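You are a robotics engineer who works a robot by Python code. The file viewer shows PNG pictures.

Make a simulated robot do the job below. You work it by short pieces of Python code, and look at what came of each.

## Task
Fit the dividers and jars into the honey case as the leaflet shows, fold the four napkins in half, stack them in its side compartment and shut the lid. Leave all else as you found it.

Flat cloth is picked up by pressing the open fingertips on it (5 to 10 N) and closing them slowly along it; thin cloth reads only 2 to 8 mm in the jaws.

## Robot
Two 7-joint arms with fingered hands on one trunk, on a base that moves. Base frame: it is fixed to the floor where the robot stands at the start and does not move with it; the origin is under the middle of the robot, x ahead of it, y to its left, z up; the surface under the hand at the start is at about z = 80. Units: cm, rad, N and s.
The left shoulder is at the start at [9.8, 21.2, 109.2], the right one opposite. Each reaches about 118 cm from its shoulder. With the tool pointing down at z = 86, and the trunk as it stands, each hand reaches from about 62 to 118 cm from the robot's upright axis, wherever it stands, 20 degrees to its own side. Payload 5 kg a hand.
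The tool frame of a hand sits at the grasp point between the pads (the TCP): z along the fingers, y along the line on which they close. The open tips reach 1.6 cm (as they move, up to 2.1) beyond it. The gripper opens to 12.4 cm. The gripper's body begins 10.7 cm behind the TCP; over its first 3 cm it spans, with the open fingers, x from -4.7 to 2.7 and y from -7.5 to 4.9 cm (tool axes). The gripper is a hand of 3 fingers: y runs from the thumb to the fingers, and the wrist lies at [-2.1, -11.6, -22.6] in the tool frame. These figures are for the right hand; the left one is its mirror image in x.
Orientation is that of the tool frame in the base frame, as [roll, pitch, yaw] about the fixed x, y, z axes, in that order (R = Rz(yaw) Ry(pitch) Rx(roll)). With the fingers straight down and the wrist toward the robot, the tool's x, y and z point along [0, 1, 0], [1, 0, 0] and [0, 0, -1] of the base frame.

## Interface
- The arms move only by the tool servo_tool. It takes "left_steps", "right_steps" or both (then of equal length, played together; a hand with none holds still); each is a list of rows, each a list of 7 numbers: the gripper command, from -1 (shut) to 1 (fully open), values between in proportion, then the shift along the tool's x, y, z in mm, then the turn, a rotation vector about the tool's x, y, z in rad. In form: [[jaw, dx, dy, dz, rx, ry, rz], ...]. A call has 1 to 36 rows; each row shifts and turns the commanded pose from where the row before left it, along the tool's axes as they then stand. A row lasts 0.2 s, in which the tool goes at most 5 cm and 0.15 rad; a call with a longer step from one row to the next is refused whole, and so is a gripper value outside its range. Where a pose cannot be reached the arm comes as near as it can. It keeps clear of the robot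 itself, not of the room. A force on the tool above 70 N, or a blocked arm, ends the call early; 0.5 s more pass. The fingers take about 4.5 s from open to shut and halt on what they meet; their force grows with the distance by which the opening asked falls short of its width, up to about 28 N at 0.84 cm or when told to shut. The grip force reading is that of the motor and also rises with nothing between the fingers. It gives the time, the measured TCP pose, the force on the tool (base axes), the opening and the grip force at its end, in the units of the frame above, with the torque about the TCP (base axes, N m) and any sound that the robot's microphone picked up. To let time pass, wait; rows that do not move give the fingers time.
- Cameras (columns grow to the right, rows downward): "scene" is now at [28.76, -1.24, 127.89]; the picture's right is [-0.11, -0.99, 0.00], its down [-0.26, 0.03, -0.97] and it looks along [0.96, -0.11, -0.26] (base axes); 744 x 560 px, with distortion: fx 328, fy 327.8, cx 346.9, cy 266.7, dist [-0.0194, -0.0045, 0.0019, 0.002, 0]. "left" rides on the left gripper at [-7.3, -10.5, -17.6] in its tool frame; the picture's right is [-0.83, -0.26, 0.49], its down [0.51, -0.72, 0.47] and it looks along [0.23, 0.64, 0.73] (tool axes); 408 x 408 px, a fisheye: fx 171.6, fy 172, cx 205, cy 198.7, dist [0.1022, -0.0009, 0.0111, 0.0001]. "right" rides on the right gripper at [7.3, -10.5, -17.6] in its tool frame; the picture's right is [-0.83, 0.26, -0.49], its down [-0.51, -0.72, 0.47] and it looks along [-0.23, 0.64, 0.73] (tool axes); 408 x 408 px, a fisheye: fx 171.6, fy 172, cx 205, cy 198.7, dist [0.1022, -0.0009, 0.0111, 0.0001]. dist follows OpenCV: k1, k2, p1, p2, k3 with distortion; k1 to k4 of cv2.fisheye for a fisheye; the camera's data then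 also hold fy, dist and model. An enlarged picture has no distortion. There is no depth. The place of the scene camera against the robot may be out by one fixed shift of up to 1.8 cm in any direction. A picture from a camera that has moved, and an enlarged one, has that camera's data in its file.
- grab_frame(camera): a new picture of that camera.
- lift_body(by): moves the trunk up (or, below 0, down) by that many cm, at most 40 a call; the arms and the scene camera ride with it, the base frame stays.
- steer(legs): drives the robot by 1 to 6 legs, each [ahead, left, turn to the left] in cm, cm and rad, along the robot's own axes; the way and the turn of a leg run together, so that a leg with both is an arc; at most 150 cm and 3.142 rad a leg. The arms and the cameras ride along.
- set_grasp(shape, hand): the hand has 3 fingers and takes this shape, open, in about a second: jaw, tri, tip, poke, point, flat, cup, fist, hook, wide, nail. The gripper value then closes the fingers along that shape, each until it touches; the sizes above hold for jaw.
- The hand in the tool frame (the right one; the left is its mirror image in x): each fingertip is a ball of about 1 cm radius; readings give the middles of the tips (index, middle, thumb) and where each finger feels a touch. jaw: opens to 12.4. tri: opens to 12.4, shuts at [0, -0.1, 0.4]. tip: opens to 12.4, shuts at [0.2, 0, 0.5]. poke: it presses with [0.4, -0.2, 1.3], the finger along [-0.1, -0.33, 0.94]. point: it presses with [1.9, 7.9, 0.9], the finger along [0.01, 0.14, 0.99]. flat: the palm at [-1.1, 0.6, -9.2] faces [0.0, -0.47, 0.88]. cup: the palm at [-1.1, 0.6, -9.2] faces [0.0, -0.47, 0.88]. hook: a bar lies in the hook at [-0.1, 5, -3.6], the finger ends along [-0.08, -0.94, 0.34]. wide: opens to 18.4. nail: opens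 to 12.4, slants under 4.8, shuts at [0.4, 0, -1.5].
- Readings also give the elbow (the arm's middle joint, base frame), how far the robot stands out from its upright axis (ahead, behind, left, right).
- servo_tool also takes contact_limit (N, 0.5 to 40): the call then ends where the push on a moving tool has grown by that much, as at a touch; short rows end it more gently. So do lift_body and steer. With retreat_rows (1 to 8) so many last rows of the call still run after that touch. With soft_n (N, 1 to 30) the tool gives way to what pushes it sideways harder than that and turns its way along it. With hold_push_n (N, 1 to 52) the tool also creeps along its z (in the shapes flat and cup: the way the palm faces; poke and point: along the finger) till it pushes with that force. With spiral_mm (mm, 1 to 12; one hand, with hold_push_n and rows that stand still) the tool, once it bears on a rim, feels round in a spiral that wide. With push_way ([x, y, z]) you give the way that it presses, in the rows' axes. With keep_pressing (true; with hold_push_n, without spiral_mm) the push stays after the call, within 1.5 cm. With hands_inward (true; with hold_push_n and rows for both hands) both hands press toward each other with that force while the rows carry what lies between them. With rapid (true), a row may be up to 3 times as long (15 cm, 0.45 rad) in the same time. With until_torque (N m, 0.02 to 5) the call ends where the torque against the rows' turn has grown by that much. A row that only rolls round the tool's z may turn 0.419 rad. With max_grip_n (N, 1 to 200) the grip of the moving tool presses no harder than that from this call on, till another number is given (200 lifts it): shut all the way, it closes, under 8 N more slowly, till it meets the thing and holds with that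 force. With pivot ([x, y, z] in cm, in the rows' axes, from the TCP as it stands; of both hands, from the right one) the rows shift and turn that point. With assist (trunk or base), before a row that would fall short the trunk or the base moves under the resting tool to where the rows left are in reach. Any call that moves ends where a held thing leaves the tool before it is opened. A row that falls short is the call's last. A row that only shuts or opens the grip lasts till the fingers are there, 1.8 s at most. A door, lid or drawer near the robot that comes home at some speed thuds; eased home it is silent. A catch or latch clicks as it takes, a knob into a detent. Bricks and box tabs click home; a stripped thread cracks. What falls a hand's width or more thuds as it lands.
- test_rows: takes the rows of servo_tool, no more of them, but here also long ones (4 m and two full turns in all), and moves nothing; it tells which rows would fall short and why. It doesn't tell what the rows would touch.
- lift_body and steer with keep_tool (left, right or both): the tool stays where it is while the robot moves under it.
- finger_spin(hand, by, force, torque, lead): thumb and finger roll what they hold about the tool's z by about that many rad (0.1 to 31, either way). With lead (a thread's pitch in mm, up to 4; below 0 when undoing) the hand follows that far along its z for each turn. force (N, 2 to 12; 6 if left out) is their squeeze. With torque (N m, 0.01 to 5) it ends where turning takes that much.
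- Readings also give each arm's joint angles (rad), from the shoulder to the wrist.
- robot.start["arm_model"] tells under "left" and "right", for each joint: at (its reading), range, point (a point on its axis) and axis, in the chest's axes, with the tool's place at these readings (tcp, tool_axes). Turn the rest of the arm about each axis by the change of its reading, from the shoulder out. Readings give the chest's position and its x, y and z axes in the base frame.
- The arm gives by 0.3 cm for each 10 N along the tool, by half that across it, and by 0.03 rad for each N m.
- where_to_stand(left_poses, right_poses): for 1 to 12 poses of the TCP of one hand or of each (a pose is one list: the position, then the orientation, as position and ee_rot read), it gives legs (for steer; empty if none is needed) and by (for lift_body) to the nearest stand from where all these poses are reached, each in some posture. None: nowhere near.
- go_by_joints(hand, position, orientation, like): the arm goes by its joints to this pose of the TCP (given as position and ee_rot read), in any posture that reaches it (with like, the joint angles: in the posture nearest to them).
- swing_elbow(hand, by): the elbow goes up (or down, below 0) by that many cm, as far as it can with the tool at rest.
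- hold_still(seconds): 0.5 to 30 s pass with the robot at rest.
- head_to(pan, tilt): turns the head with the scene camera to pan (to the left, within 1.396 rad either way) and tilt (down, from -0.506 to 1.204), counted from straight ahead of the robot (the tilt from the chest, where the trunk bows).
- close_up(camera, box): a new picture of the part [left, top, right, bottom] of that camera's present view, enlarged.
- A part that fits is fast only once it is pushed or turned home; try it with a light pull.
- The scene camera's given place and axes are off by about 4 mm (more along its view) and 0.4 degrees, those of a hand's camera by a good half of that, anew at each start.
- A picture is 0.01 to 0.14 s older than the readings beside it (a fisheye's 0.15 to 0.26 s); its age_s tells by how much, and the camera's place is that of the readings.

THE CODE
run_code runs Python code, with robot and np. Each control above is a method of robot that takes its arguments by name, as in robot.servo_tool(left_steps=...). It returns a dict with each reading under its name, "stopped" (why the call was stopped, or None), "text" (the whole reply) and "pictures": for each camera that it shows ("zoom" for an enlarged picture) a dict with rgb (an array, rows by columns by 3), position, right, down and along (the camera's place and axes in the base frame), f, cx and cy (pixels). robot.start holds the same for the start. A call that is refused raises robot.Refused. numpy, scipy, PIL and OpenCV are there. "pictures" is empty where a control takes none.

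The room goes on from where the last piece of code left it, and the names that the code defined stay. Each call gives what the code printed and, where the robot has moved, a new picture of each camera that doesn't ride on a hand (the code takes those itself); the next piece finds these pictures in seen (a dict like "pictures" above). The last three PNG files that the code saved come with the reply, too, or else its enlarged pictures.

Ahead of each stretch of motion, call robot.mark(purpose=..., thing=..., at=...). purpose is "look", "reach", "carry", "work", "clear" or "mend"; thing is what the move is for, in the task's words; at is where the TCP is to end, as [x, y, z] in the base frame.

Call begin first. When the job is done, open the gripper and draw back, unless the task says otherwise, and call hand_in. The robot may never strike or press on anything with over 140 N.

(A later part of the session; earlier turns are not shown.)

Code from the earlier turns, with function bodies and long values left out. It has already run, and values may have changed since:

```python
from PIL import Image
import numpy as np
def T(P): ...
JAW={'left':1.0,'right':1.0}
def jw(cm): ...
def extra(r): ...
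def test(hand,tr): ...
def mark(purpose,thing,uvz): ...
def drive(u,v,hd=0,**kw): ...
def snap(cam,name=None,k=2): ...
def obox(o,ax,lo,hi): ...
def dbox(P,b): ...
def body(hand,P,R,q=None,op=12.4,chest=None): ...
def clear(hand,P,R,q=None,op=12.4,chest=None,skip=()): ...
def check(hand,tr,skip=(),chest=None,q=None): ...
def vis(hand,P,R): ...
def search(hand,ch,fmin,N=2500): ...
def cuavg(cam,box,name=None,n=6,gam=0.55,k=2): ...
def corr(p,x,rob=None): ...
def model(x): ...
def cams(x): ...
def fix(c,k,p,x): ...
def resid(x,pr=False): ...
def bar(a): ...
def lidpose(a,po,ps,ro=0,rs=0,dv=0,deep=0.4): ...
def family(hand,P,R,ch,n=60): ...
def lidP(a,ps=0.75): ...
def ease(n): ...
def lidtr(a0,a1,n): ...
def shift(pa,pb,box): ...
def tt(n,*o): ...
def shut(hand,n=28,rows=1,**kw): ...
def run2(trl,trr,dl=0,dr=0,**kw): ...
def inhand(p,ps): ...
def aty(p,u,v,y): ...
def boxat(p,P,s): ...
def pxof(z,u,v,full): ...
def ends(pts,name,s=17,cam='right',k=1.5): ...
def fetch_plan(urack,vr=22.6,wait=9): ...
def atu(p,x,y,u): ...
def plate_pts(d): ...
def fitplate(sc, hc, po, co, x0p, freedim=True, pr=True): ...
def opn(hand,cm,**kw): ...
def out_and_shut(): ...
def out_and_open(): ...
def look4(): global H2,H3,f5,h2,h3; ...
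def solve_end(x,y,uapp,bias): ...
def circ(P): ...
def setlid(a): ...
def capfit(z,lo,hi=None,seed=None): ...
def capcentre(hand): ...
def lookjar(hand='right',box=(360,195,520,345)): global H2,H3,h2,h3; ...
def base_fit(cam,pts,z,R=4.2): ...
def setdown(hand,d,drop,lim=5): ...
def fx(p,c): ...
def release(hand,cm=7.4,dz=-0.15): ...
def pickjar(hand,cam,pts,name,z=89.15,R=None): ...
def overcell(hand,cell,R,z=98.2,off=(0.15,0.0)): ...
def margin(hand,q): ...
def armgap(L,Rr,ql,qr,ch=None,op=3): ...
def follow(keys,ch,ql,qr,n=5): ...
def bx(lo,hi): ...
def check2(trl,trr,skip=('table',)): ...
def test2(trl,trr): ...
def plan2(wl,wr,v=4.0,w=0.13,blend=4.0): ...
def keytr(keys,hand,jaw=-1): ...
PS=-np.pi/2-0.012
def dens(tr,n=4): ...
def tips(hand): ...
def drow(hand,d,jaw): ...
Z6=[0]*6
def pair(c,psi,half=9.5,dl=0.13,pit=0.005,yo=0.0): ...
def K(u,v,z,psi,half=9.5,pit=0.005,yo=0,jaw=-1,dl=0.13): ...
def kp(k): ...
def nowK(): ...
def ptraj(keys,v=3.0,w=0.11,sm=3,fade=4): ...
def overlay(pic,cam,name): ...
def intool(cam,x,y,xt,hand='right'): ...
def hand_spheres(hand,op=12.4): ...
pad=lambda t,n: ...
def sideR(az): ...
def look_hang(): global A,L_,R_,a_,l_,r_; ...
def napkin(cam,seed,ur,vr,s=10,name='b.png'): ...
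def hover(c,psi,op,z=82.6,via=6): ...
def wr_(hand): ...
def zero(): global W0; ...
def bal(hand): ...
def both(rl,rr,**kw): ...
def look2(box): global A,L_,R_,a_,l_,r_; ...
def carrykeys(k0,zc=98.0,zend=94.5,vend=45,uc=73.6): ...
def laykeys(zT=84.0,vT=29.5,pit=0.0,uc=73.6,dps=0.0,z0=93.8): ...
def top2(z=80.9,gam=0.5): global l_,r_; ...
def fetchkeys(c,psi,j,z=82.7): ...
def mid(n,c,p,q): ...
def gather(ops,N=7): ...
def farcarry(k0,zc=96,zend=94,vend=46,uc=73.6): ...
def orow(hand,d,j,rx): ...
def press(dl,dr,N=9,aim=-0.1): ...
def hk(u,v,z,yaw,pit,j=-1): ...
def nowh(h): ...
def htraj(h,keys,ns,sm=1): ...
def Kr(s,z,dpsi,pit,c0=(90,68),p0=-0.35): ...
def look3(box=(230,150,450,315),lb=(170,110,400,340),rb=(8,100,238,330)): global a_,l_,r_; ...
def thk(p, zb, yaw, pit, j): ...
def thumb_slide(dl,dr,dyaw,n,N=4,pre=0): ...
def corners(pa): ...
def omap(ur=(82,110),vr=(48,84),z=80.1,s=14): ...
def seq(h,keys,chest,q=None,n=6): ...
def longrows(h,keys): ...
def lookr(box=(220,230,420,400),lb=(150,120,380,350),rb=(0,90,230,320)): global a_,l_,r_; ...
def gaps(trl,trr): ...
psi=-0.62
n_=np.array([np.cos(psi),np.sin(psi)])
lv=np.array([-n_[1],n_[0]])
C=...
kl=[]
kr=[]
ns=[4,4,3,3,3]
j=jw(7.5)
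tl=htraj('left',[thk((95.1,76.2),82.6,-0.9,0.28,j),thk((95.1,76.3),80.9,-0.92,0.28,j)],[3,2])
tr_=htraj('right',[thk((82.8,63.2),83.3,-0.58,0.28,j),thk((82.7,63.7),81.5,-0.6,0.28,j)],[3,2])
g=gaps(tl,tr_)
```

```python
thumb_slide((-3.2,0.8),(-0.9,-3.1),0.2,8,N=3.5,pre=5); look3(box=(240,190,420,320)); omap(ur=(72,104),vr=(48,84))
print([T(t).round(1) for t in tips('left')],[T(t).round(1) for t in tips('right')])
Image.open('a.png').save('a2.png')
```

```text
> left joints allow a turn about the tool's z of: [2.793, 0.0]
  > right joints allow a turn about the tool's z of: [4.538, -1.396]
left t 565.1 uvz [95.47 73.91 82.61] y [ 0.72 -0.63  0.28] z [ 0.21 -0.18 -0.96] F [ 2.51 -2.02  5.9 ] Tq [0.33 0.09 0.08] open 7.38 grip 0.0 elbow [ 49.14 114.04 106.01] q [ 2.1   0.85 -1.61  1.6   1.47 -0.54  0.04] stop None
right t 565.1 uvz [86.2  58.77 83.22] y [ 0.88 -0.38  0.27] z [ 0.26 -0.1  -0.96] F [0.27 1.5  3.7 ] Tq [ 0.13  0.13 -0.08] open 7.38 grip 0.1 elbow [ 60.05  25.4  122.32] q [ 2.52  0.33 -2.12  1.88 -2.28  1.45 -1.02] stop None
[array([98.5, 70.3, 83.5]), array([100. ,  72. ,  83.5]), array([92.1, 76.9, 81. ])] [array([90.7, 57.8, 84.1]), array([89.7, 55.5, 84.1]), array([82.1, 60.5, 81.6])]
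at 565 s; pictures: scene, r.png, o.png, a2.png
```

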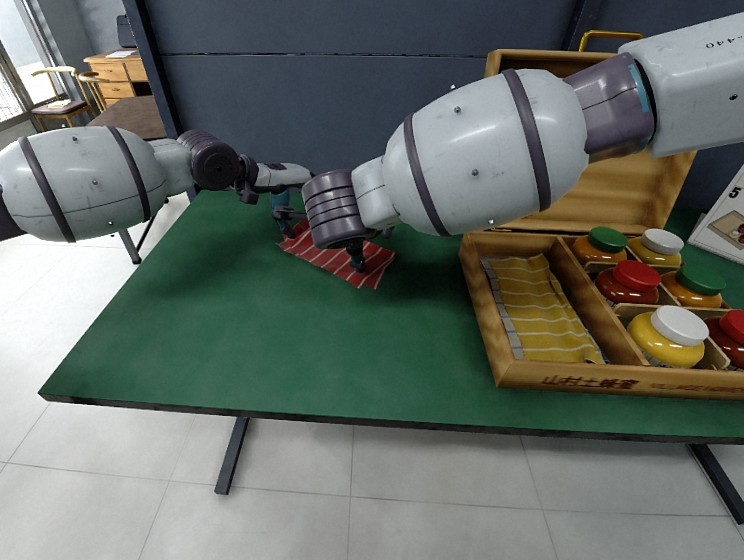

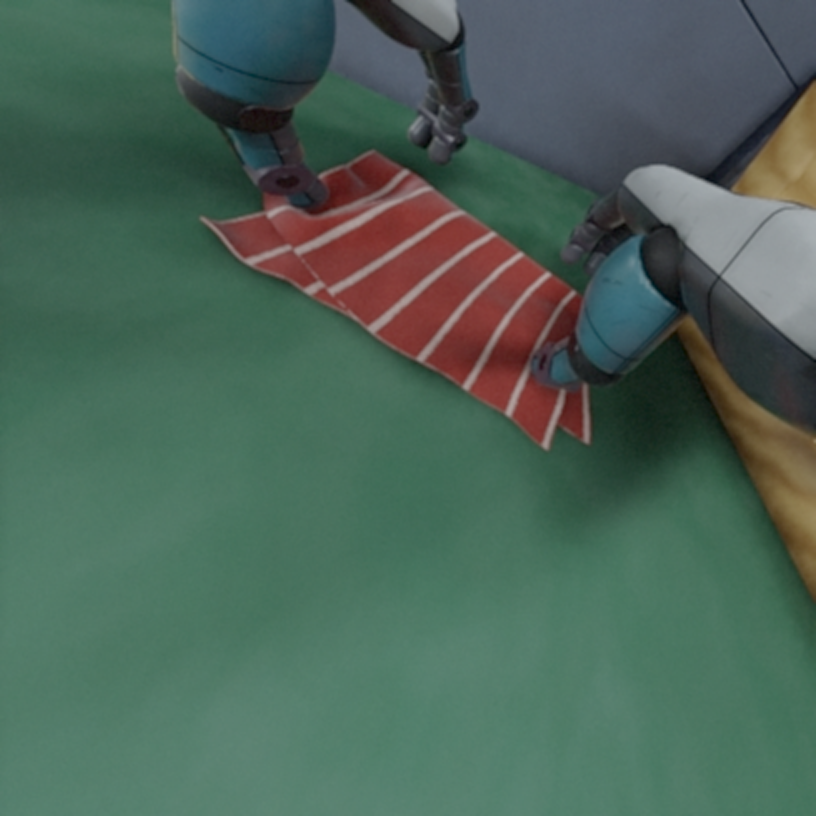

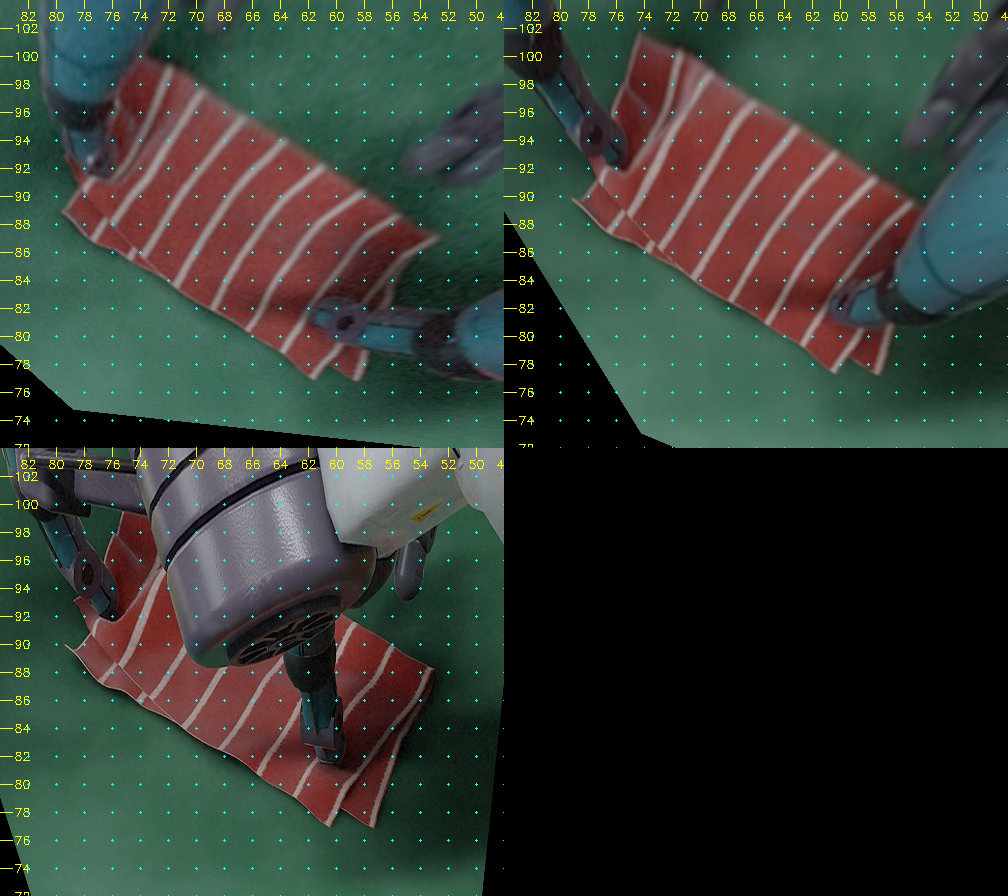

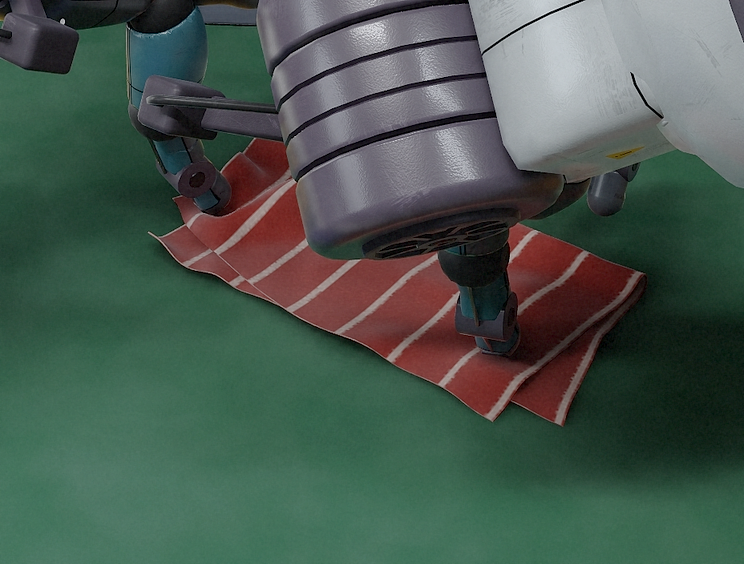

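```python
thumb_slide((-2.2,-0.4),(-0.15,-2.7),0.14,7,N=3.5,pre=0); look3(box=(240,190,420,320)); omap(ur=(72,104),vr=(48,84))
print([T(t).round(1) for t in tips('left')],[T(t).round(1) for t in tips('right')])
Image.open('a.png').save('a2.png')
```

```text
> left joints allow a turn about the tool's z of: [0.175, -2.793]
  > right joints allow a turn about the tool's z of: [4.887, -1.222]
left t 567.1 uvz [93.63 74.08 82.61] y [ 0.81 -0.53  0.27] z [ 0.22 -0.15 -0.96] F [ 1.61 -0.55  5.6 ] Tq [0.31 0.17 0.05] open 7.51 grip 0.1 elbow [ 48.1  115.01 106.  ] q [ 2.1   0.89 -1.61  1.71  1.15 -0.59  0.45] stop None
right t 567.1 uvz [86.21 56.59 83.25] y [ 0.93 -0.25  0.27] z [ 0.26 -0.07 -0.96] F [-1.03  0.99  3.6 ] Tq [ 0.13  0.19 -0.02] open 7.51 grip 0.1 elbow [ 58.64  21.4  122.7 ] q [ 2.54  0.41 -2.15  1.94 -2.36  1.33 -1.11] stop None
[array([97.1, 70.9, 83.5]), array([98.4, 72.8, 83.4]), array([89.8, 76.6, 80.9])] [array([90.8, 56.2, 84.1]), array([90.1, 53.9, 84.2]), array([81.8, 57.9, 81.5])]
at 567 s; pictures: scene, r.png, o.png, a2.png
```

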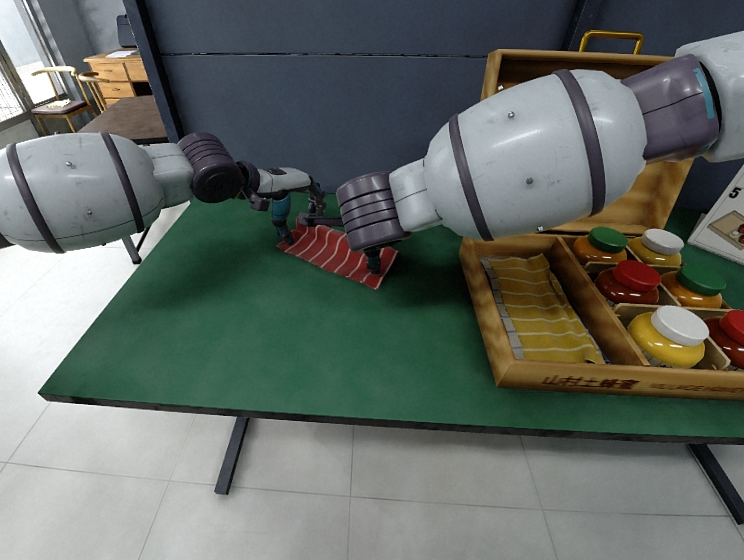

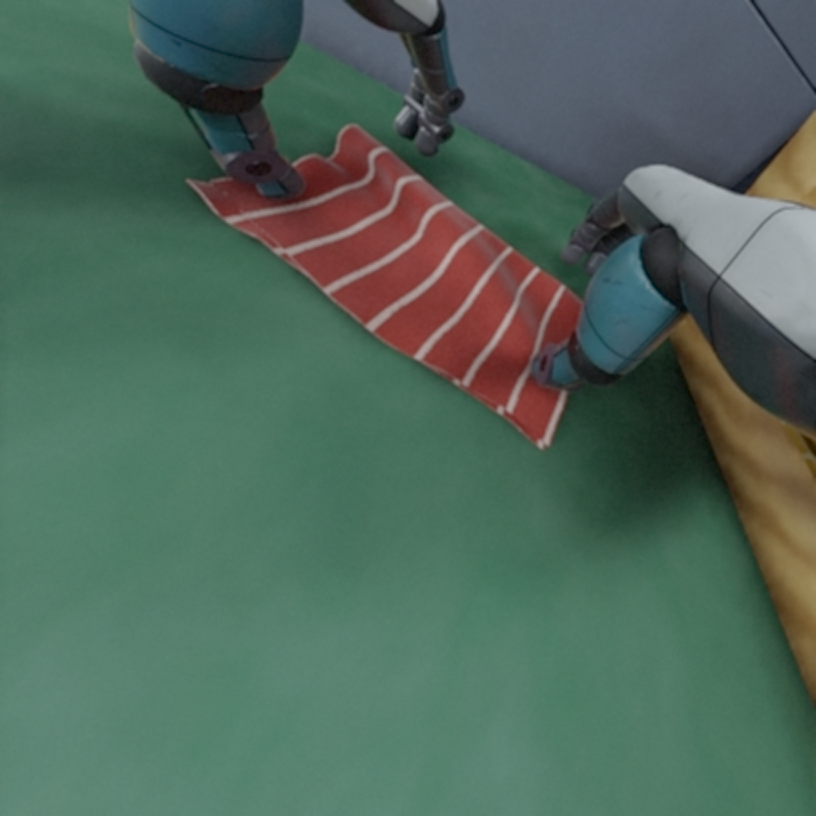

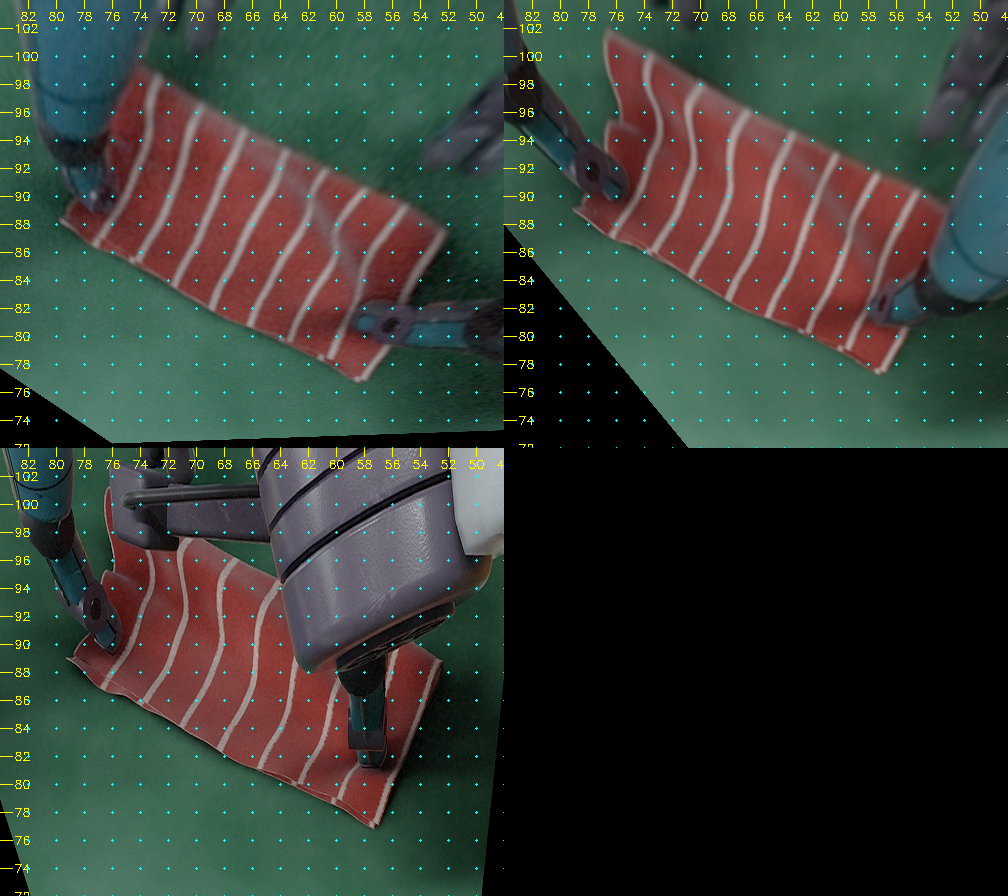

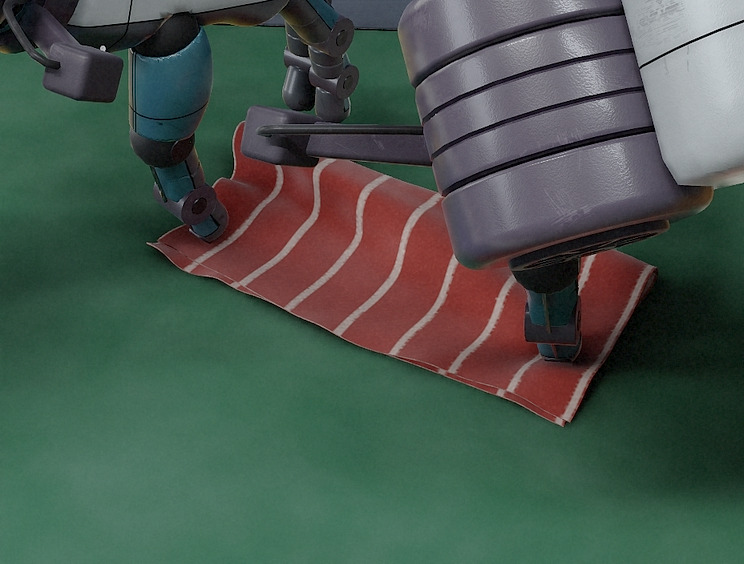

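```python
psi=-0.503; n_=np.array([np.cos(psi),np.sin(psi)]); lv=np.array([-n_[1],n_[0]]); ce=np.array([83.0,68.2]); j=jw(4.6)
pl=ce+10*n_+9.2*lv+np.array([0,0.2]); pr=ce+10*n_-9.2*lv+np.array([0.25,0]); print(pl,pr)
kl,kr=nowh('left'),nowh('right')
tl=htraj('left',[hk(kl[0],kl[1],85.0,kl[3],kl[4],JAW['left']),hk(*pl,85.8,psi-0.13,-0.03,j)],[2,4],sm=0)
tr_=htraj('right',[hk(kr[0],kr[1],85.6,kr[3],kr[4],JAW['right']),hk(*pr,86.3,psi+0.13,-0.03,j)],[2,4],sm=0)
print(gaps(tl,tr_)); mark('reach','red napkin',(91.8,63.4,81.5))
run2(tl,tr_); look3(box=(250,190,430,320)); omap(ur=(72,104),vr=(48,84),z=81)
print([T(t).round(1) for t in tips('left')],[T(t).round(1) for t in tips('right')]); Image.open('a.png').save('a2.png')
```

```text
[96.2  71.64] [87.58 55.32]
[4.7 4.7 4.7 4.  3.3 2.6 2. ]
  > left joints allow a turn about the tool's z of: [1.92, -1.571]
  > right joints allow a turn about the tool's z of: [5.061, -1.222]
left t 569.5 uvz [96.16 71.56 85.52] y [ 0.81 -0.59 -0.02] z [-0.02  0.01 -1.  ] F [-0.66 -0.79  0.2 ] Tq [ 0.13 -0.11  0.08] open 4.62 grip 0.0 elbow [ 54.38 108.04 110.1 ] q [ 2.22  0.69 -1.63  1.47  1.49 -0.91  0.17] stop None
right t 569.5 uvz [87.61 55.27 86.12] y [ 0.93 -0.36 -0.02] z [-0.02  0.01 -1.  ] F [ 0.11 -0.28 -0.1 ] Tq [0.06 0.02 0.02] open 4.45 grip 0.0 elbow [ 57.71  19.64 123.31] q [ 2.55  0.46 -2.05  1.77 -1.96  1.27 -1.36] stop None
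[array([98.4, 69. , 85. ]), array([99.7, 70.9, 84.9]), array([93.4, 73.5, 85.2])] [array([91. , 54.8, 85.5]), array([90.2, 52.6, 85.5]), array([84.6, 56.4, 85.8])]
at 569 s; pictures: scene, r.png, o.png, a2.png
```

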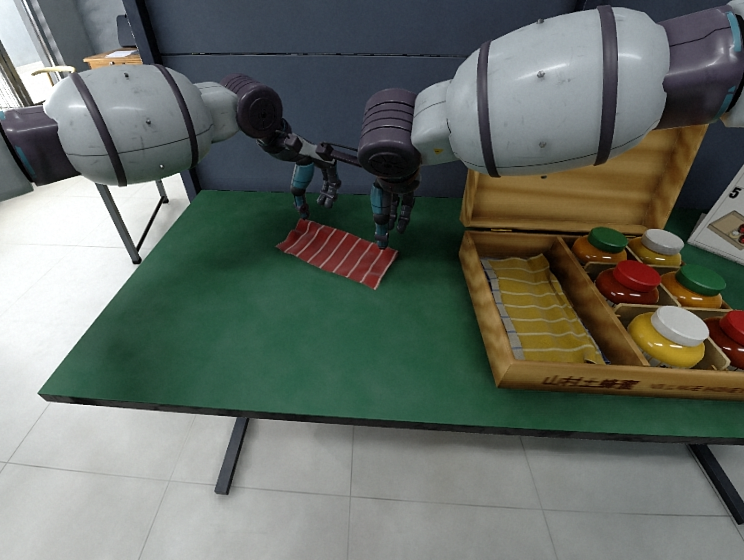

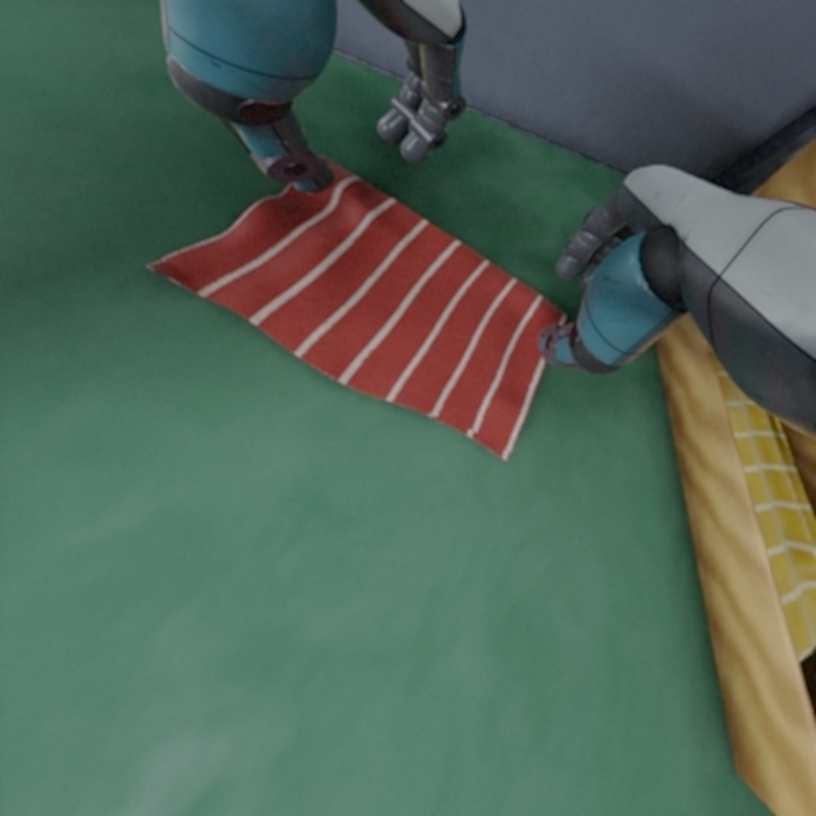

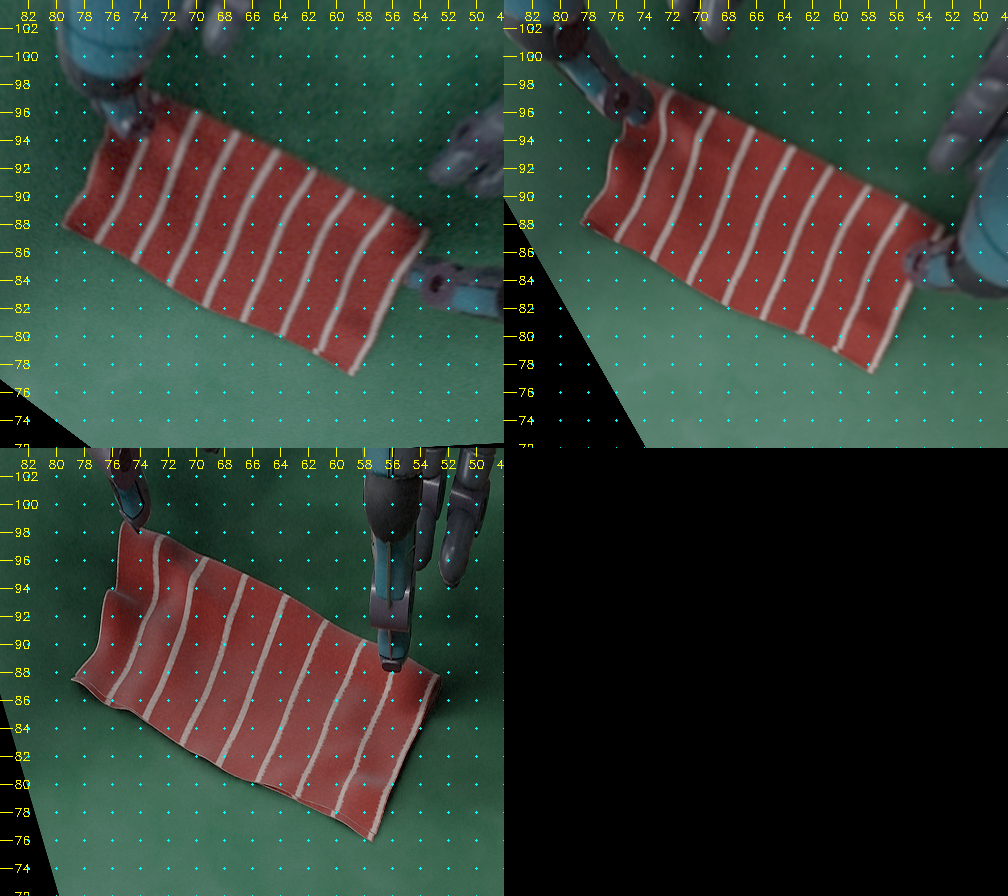

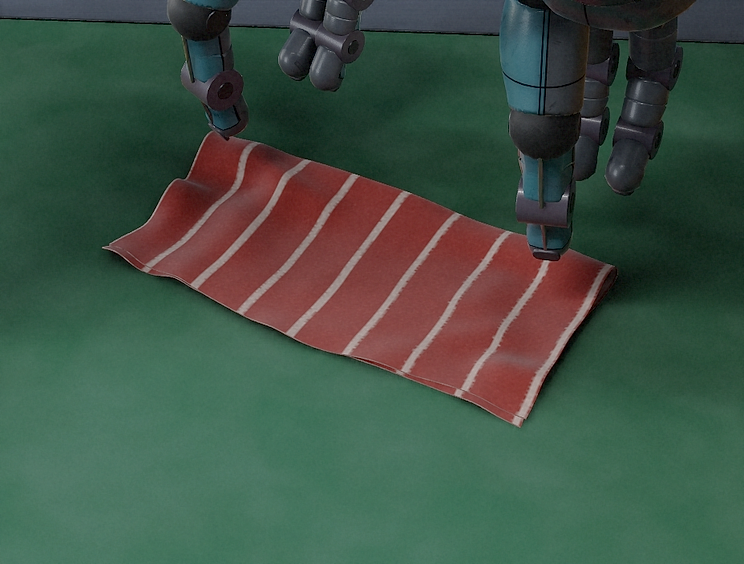

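```python
j=jw(4.6); psi=-0.45
tl=htraj('left',[hk(95.9,72.9,84.4,psi-0.13,-0.03,j),hk(95.9,72.9,82.1,psi-0.13,-0.03,j)],[2,2])
tr_=htraj('right',[hk(88.2,56.2,84.9,psi+0.13,-0.025,j),hk(88.2,56.2,82.7,psi+0.13,-0.025,j)],[2,2])
print(gaps(tl,tr_)); run2(tl,tr_)
zero()
both([[j]+Z6]*5,[[j]+Z6]*5,hold_push_n=6); print(bal('left'),bal('right'))
look3(box=(250,190,430,320),lb=(170,110,330,270),rb=(60,110,220,270))
```

```text
[2.1 2.  2.  2.  1.9]
  > left joints allow a turn about the tool's z of: [1.92, -1.571]
  > right joints allow a turn about the tool's z of: [5.061, -1.047]
left t 571.0 uvz [95.95 72.93 82.03] y [ 0.83 -0.55 -0.03] z [-0.02  0.02 -1.  ] F [-0.57 -1.3   0.3 ] Tq [ 0.22 -0.07  0.11] open 4.62 grip 0.1 elbow [ 53.91 108.72 108.58] q [ 2.19  0.71 -1.65  1.48  1.43 -0.89  0.24] stop None
right t 571.0 uvz [88.25 56.17 82.64] y [ 0.95 -0.32 -0.03] z [-0.03  0.01 -1.  ] F [-0.08 -0.35  0.  ] Tq [0.07 0.03 0.02] open 4.45 grip 0.1 elbow [ 58.66  20.77 121.7 ] q [ 2.52  0.43 -2.07  1.74 -1.99  1.22 -1.38] stop None
  > left_mean force: [-0.46, -0.93, 2.01]
  > left_touch: [[-1.41, 3.39, 1.62], -, -]
  > right_mean force: [-0.23, -0.38, 2.12]
  > right_touch: [[1.31, 3.41, 1.61], -, -]
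  > left joints allow a turn about the tool's z of: [1.92, -1.571]
  > right joints allow a turn about the tool's z of: [5.061, -1.047]
left t 572.5 uvz [95.98 72.98 81.31] y [ 0.84 -0.55 -0.02] z [-0.02  0.01 -1.  ] F [1.   0.18 6.2 ] Tq [ 0.04 -0.13  0.13] open 4.49 grip 0.1 elbow [ 53.79 108.78 108.1 ] q [ 2.17  0.71 -1.65  1.48  1.42 -0.87  0.24] stop None
right t 572.5 uvz [88.24 56.2  81.96] y [ 0.95 -0.32 -0.02] z [-0.02  0.01 -1.  ] F [ 0.05 -0.95  5.1 ] Tq [ 0.04 -0.17 -0.02] open 4.49 grip 0.1 elbow [ 58.86  20.85 121.22] q [ 2.5   0.43 -2.08  1.74 -2.    1.22 -1.36] stop None
(np.float64(5.904897939274154), np.float64(-0.14316184618302977)) (np.float64(5.108654354947614), np.float64(-0.1851603245297977))
at 573 s; pictures: scene, a.png, l.png, r.png
```

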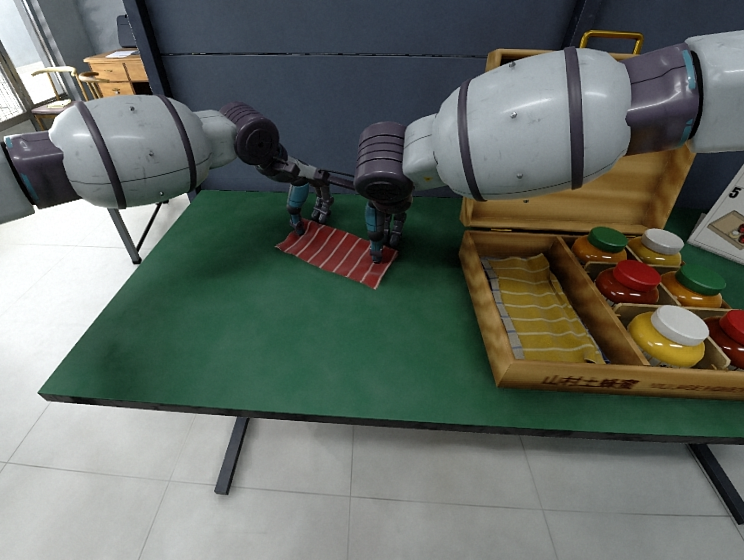

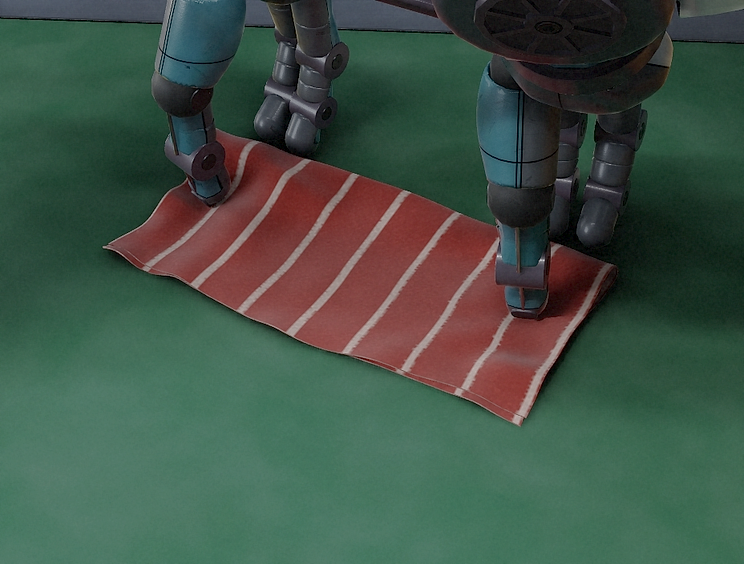

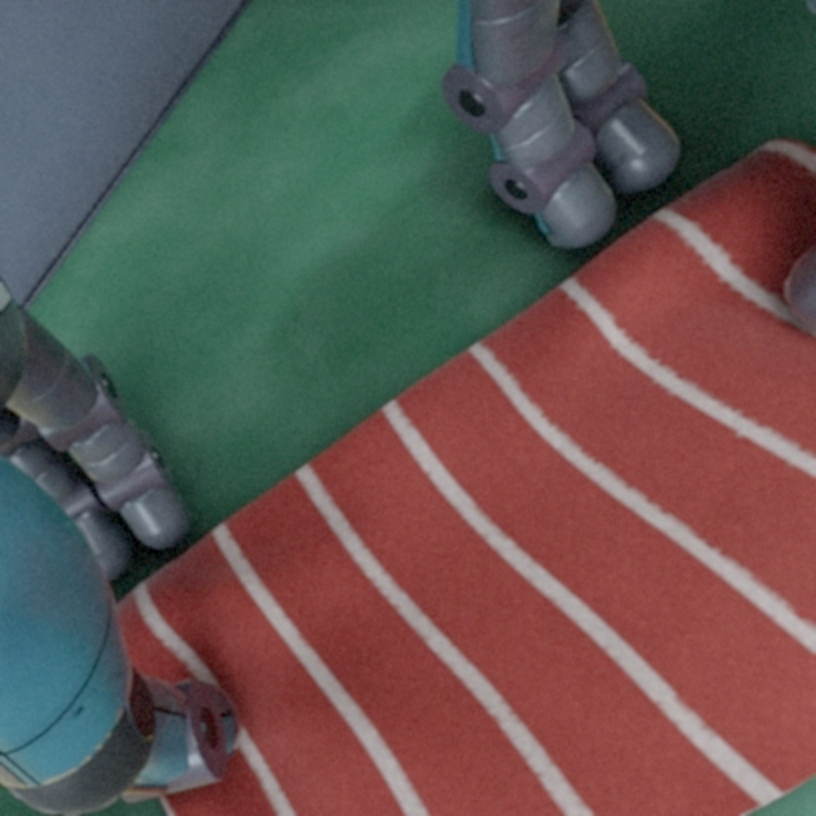

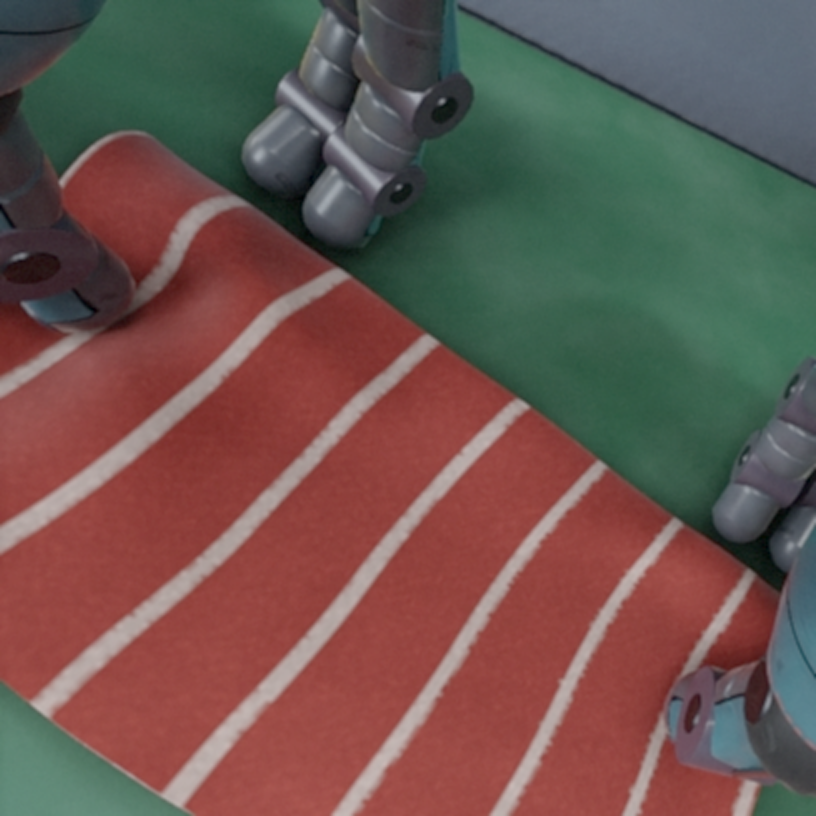

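```python
mark('work','red napkin',(92,64.6,81.5))
both([[-1]+Z6]*2,[[-1]+Z6]*2,hold_push_n=5,max_grip_n=20)
RB=np.array([0,0,0.6]); k0=nowK(); print(k0); HF=9.1
ks=[K(k0[0]-1.8*np.cos(k0[3]),k0[1]-1.8*np.sin(k0[3]),88.5,k0[3],HF,0.005,0.0)]
tl,tr_=ptraj(ks,v=1.8,w=0.08); print(gaps(tl,tr_)); mark('carry','red napkin',(73.8,29,85.5))
run2(tl,tr_,max_grip_n=22); look3(box=(250,170,430,305),lb=(170,110,350,290),rb=(50,110,230,290))
```

```text
> left_mean force: [-1.84, -2.92, 4.34]
  > right_mean force: [0.11, -0.32, 4.19]
  > right_touch: [[1.46, 0.96, 1.53], -, -]
  > left joints allow a turn about the tool's z of: [1.92, -1.571]
  > right joints allow a turn about the tool's z of: [5.061, -1.047]
left t 575.5 uvz [95.88 72.78 81.31] y [ 0.83 -0.55 -0.03] z [-0.02  0.01 -1.  ] F [-0.68 -4.03  4.1 ] Tq [ 0.2  -0.08  0.11] open 0.0 grip 19.9 elbow [ 53.89 108.7  108.1 ] q [ 2.17  0.71 -1.64  1.48  1.42 -0.87  0.24] stop None
right t 575.5 uvz [88.17 56.16 81.91] y [ 0.95 -0.32 -0.03] z [-0.02  0.01 -1.  ] F [-0.28 -0.65  4.5 ] Tq [ 0.08 -0.07 -0.01] open 0.0 grip 20.1 elbow [ 58.81  20.71 121.21] q [ 2.5   0.43 -2.08  1.74 -2.    1.21 -1.37] stop None
[92.02 64.47 81.31 -0.43  9.16 -0.03 -0.02 -1.    0.13]
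[2.  2.  2.  1.9 1.9 1.9 1.9]
  > left joints allow a turn about the tool's z of: [2.793, -1.571]
  > right joints allow a turn about the tool's z of: [5.061, -1.222]
left t 577.0 uvz [94.29 73.66 88.21] y [ 0.85 -0.53 -0.01] z [-0.  0. -1.] F [-1.18 -2.18  0.  ] Tq [ 0.22 -0.12  0.13] open 0.0 grip 22.2 elbow [ 52.31 110.66 110.9 ] q [ 2.25  0.76 -1.61  1.57  1.43 -0.95  0.29] stop None
right t 577.0 uvz [86.65 57.08 88.81] y [ 0.95 -0.3   0.  ] z [-0. -0. -1.] F [ 0.41  0.59 -0.2 ] Tq [0.04 0.03 0.02] open 0.0 grip 21.7 elbow [ 57.45  20.3  124.79] q [ 2.59  0.45 -2.03  1.8  -1.95  1.29 -1.4 ] stop None
at 578 s; pictures: scene, a.png, l.png, r.png
```

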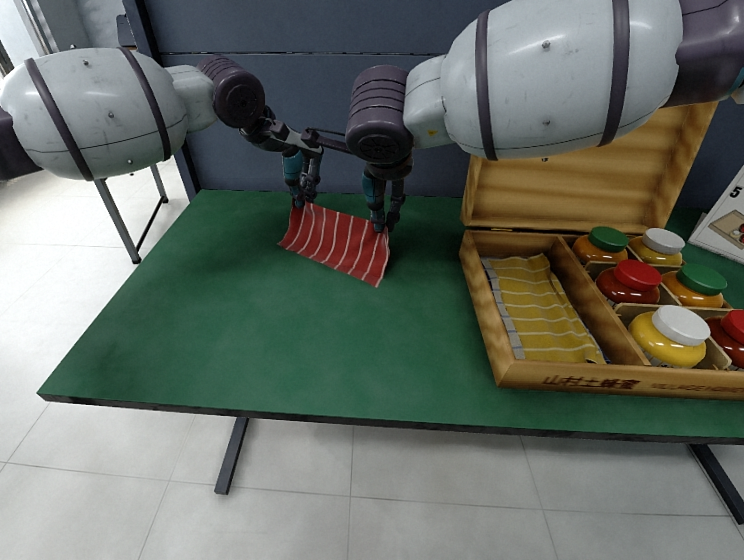

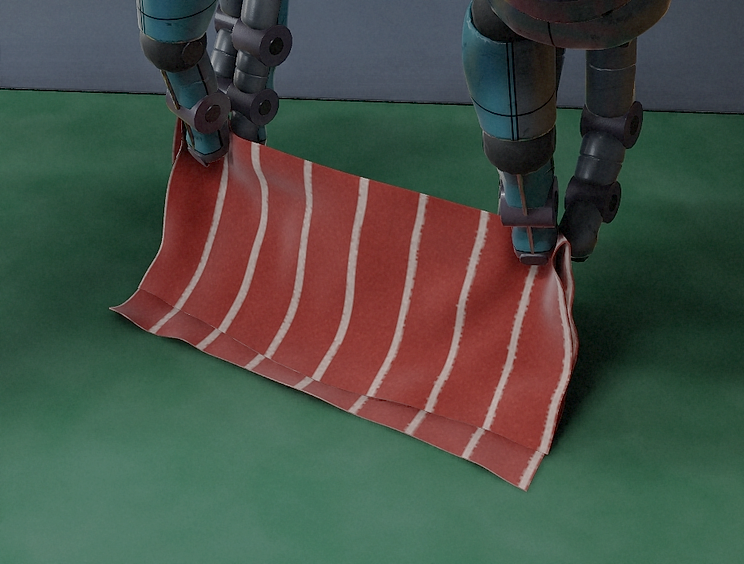

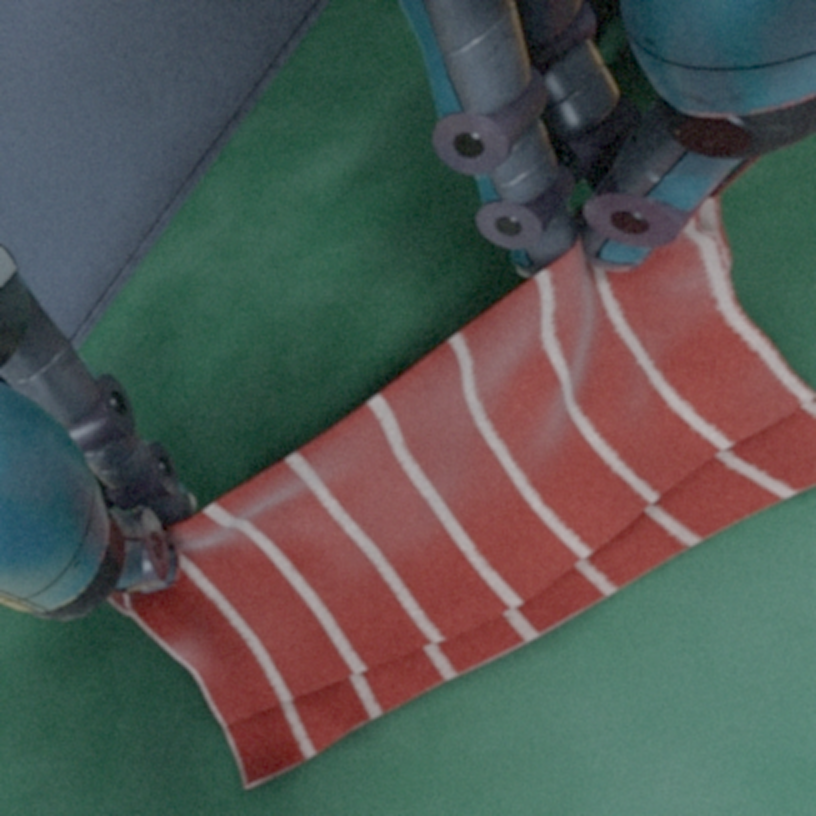

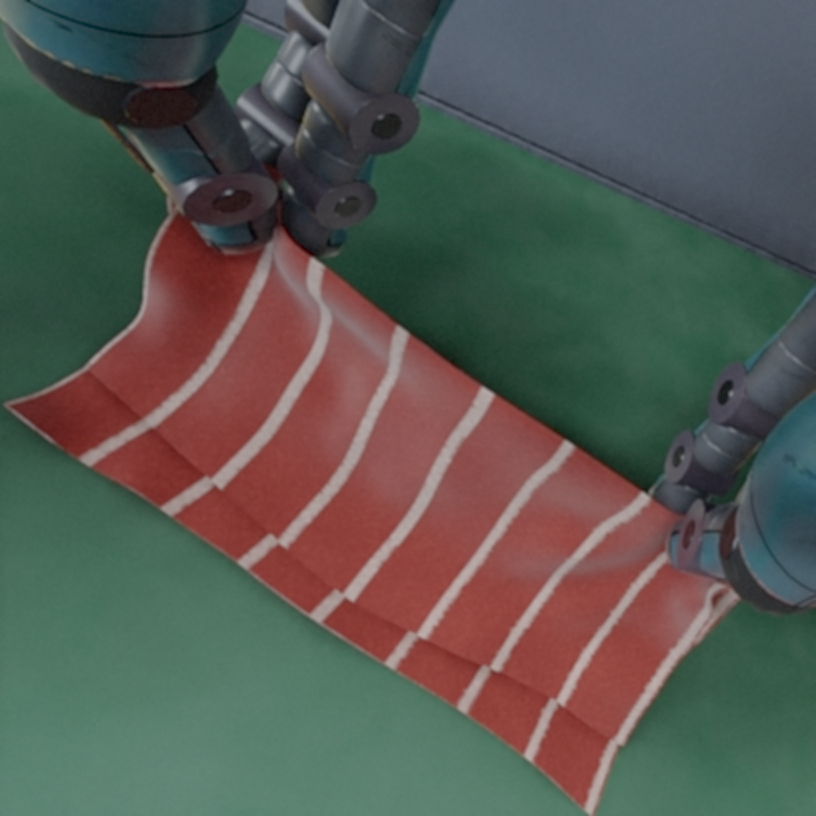

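```python
HF=8.97
ks=[K(88,66,97,-0.55,HF,0.005,0.0),K(80,58,100.8,-1.15,HF,0.005,0.05),K(73.8,47,101.6,PS,HF,0.005,0.08),K(73.8,35.4,101.6,PS,HF,0.02,0.08),K(73.8,35.4,97,PS,HF,0.04,0.08)]
tl,tr_=ptraj(ks,v=3.0,w=0.12); print(len(tl)); check2(tl,tr_)
run2(tl,tr_,max_grip_n=20); look2((440,190,680,400))
```

```text
21
20 rows; ik err 0.02 {} q [ 2.24  0.17 -1.42  1.28  1.92 -1.14 -0.57]
20 rows; ik err 0.02 {} q [ 2.87  0.76 -2.08  2.23 -1.5   1.9  -0.49]
arm gap 1.6
  > left joints allow a turn about the tool's z of: [1.396, -0.873]
  > right joints allow a turn about the tool's z of: [3.84, -2.094]
left t 582.4 uvz [82.76 35.2  97.1 ] y [-0.06 -1.    0.04] z [ 0.   -0.04 -1.  ] F [-0.64 -1.65  0.1 ] Tq [ 0.27 -0.06  0.02] open 0.0 grip 20.0 elbow [ 62.98  85.09 111.7 ] q [ 2.24  0.17 -1.41  1.29  1.91 -1.14 -0.57] stop None
right t 582.4 uvz [64.87 35.42 97.61] y [ 0.2  -0.98  0.04] z [ 0.   -0.04 -1.  ] F [-0.04 -0.45  0.  ] Tq [ 0.09 -0.01  0.07] open 0.0 grip 20.8 elbow [ 46.02   6.46 129.01] q [ 2.82  0.78 -2.02  2.23 -1.52  1.95 -0.49] stop None
at 583 s; pictures: scene, a.png, l.png, r.png
```

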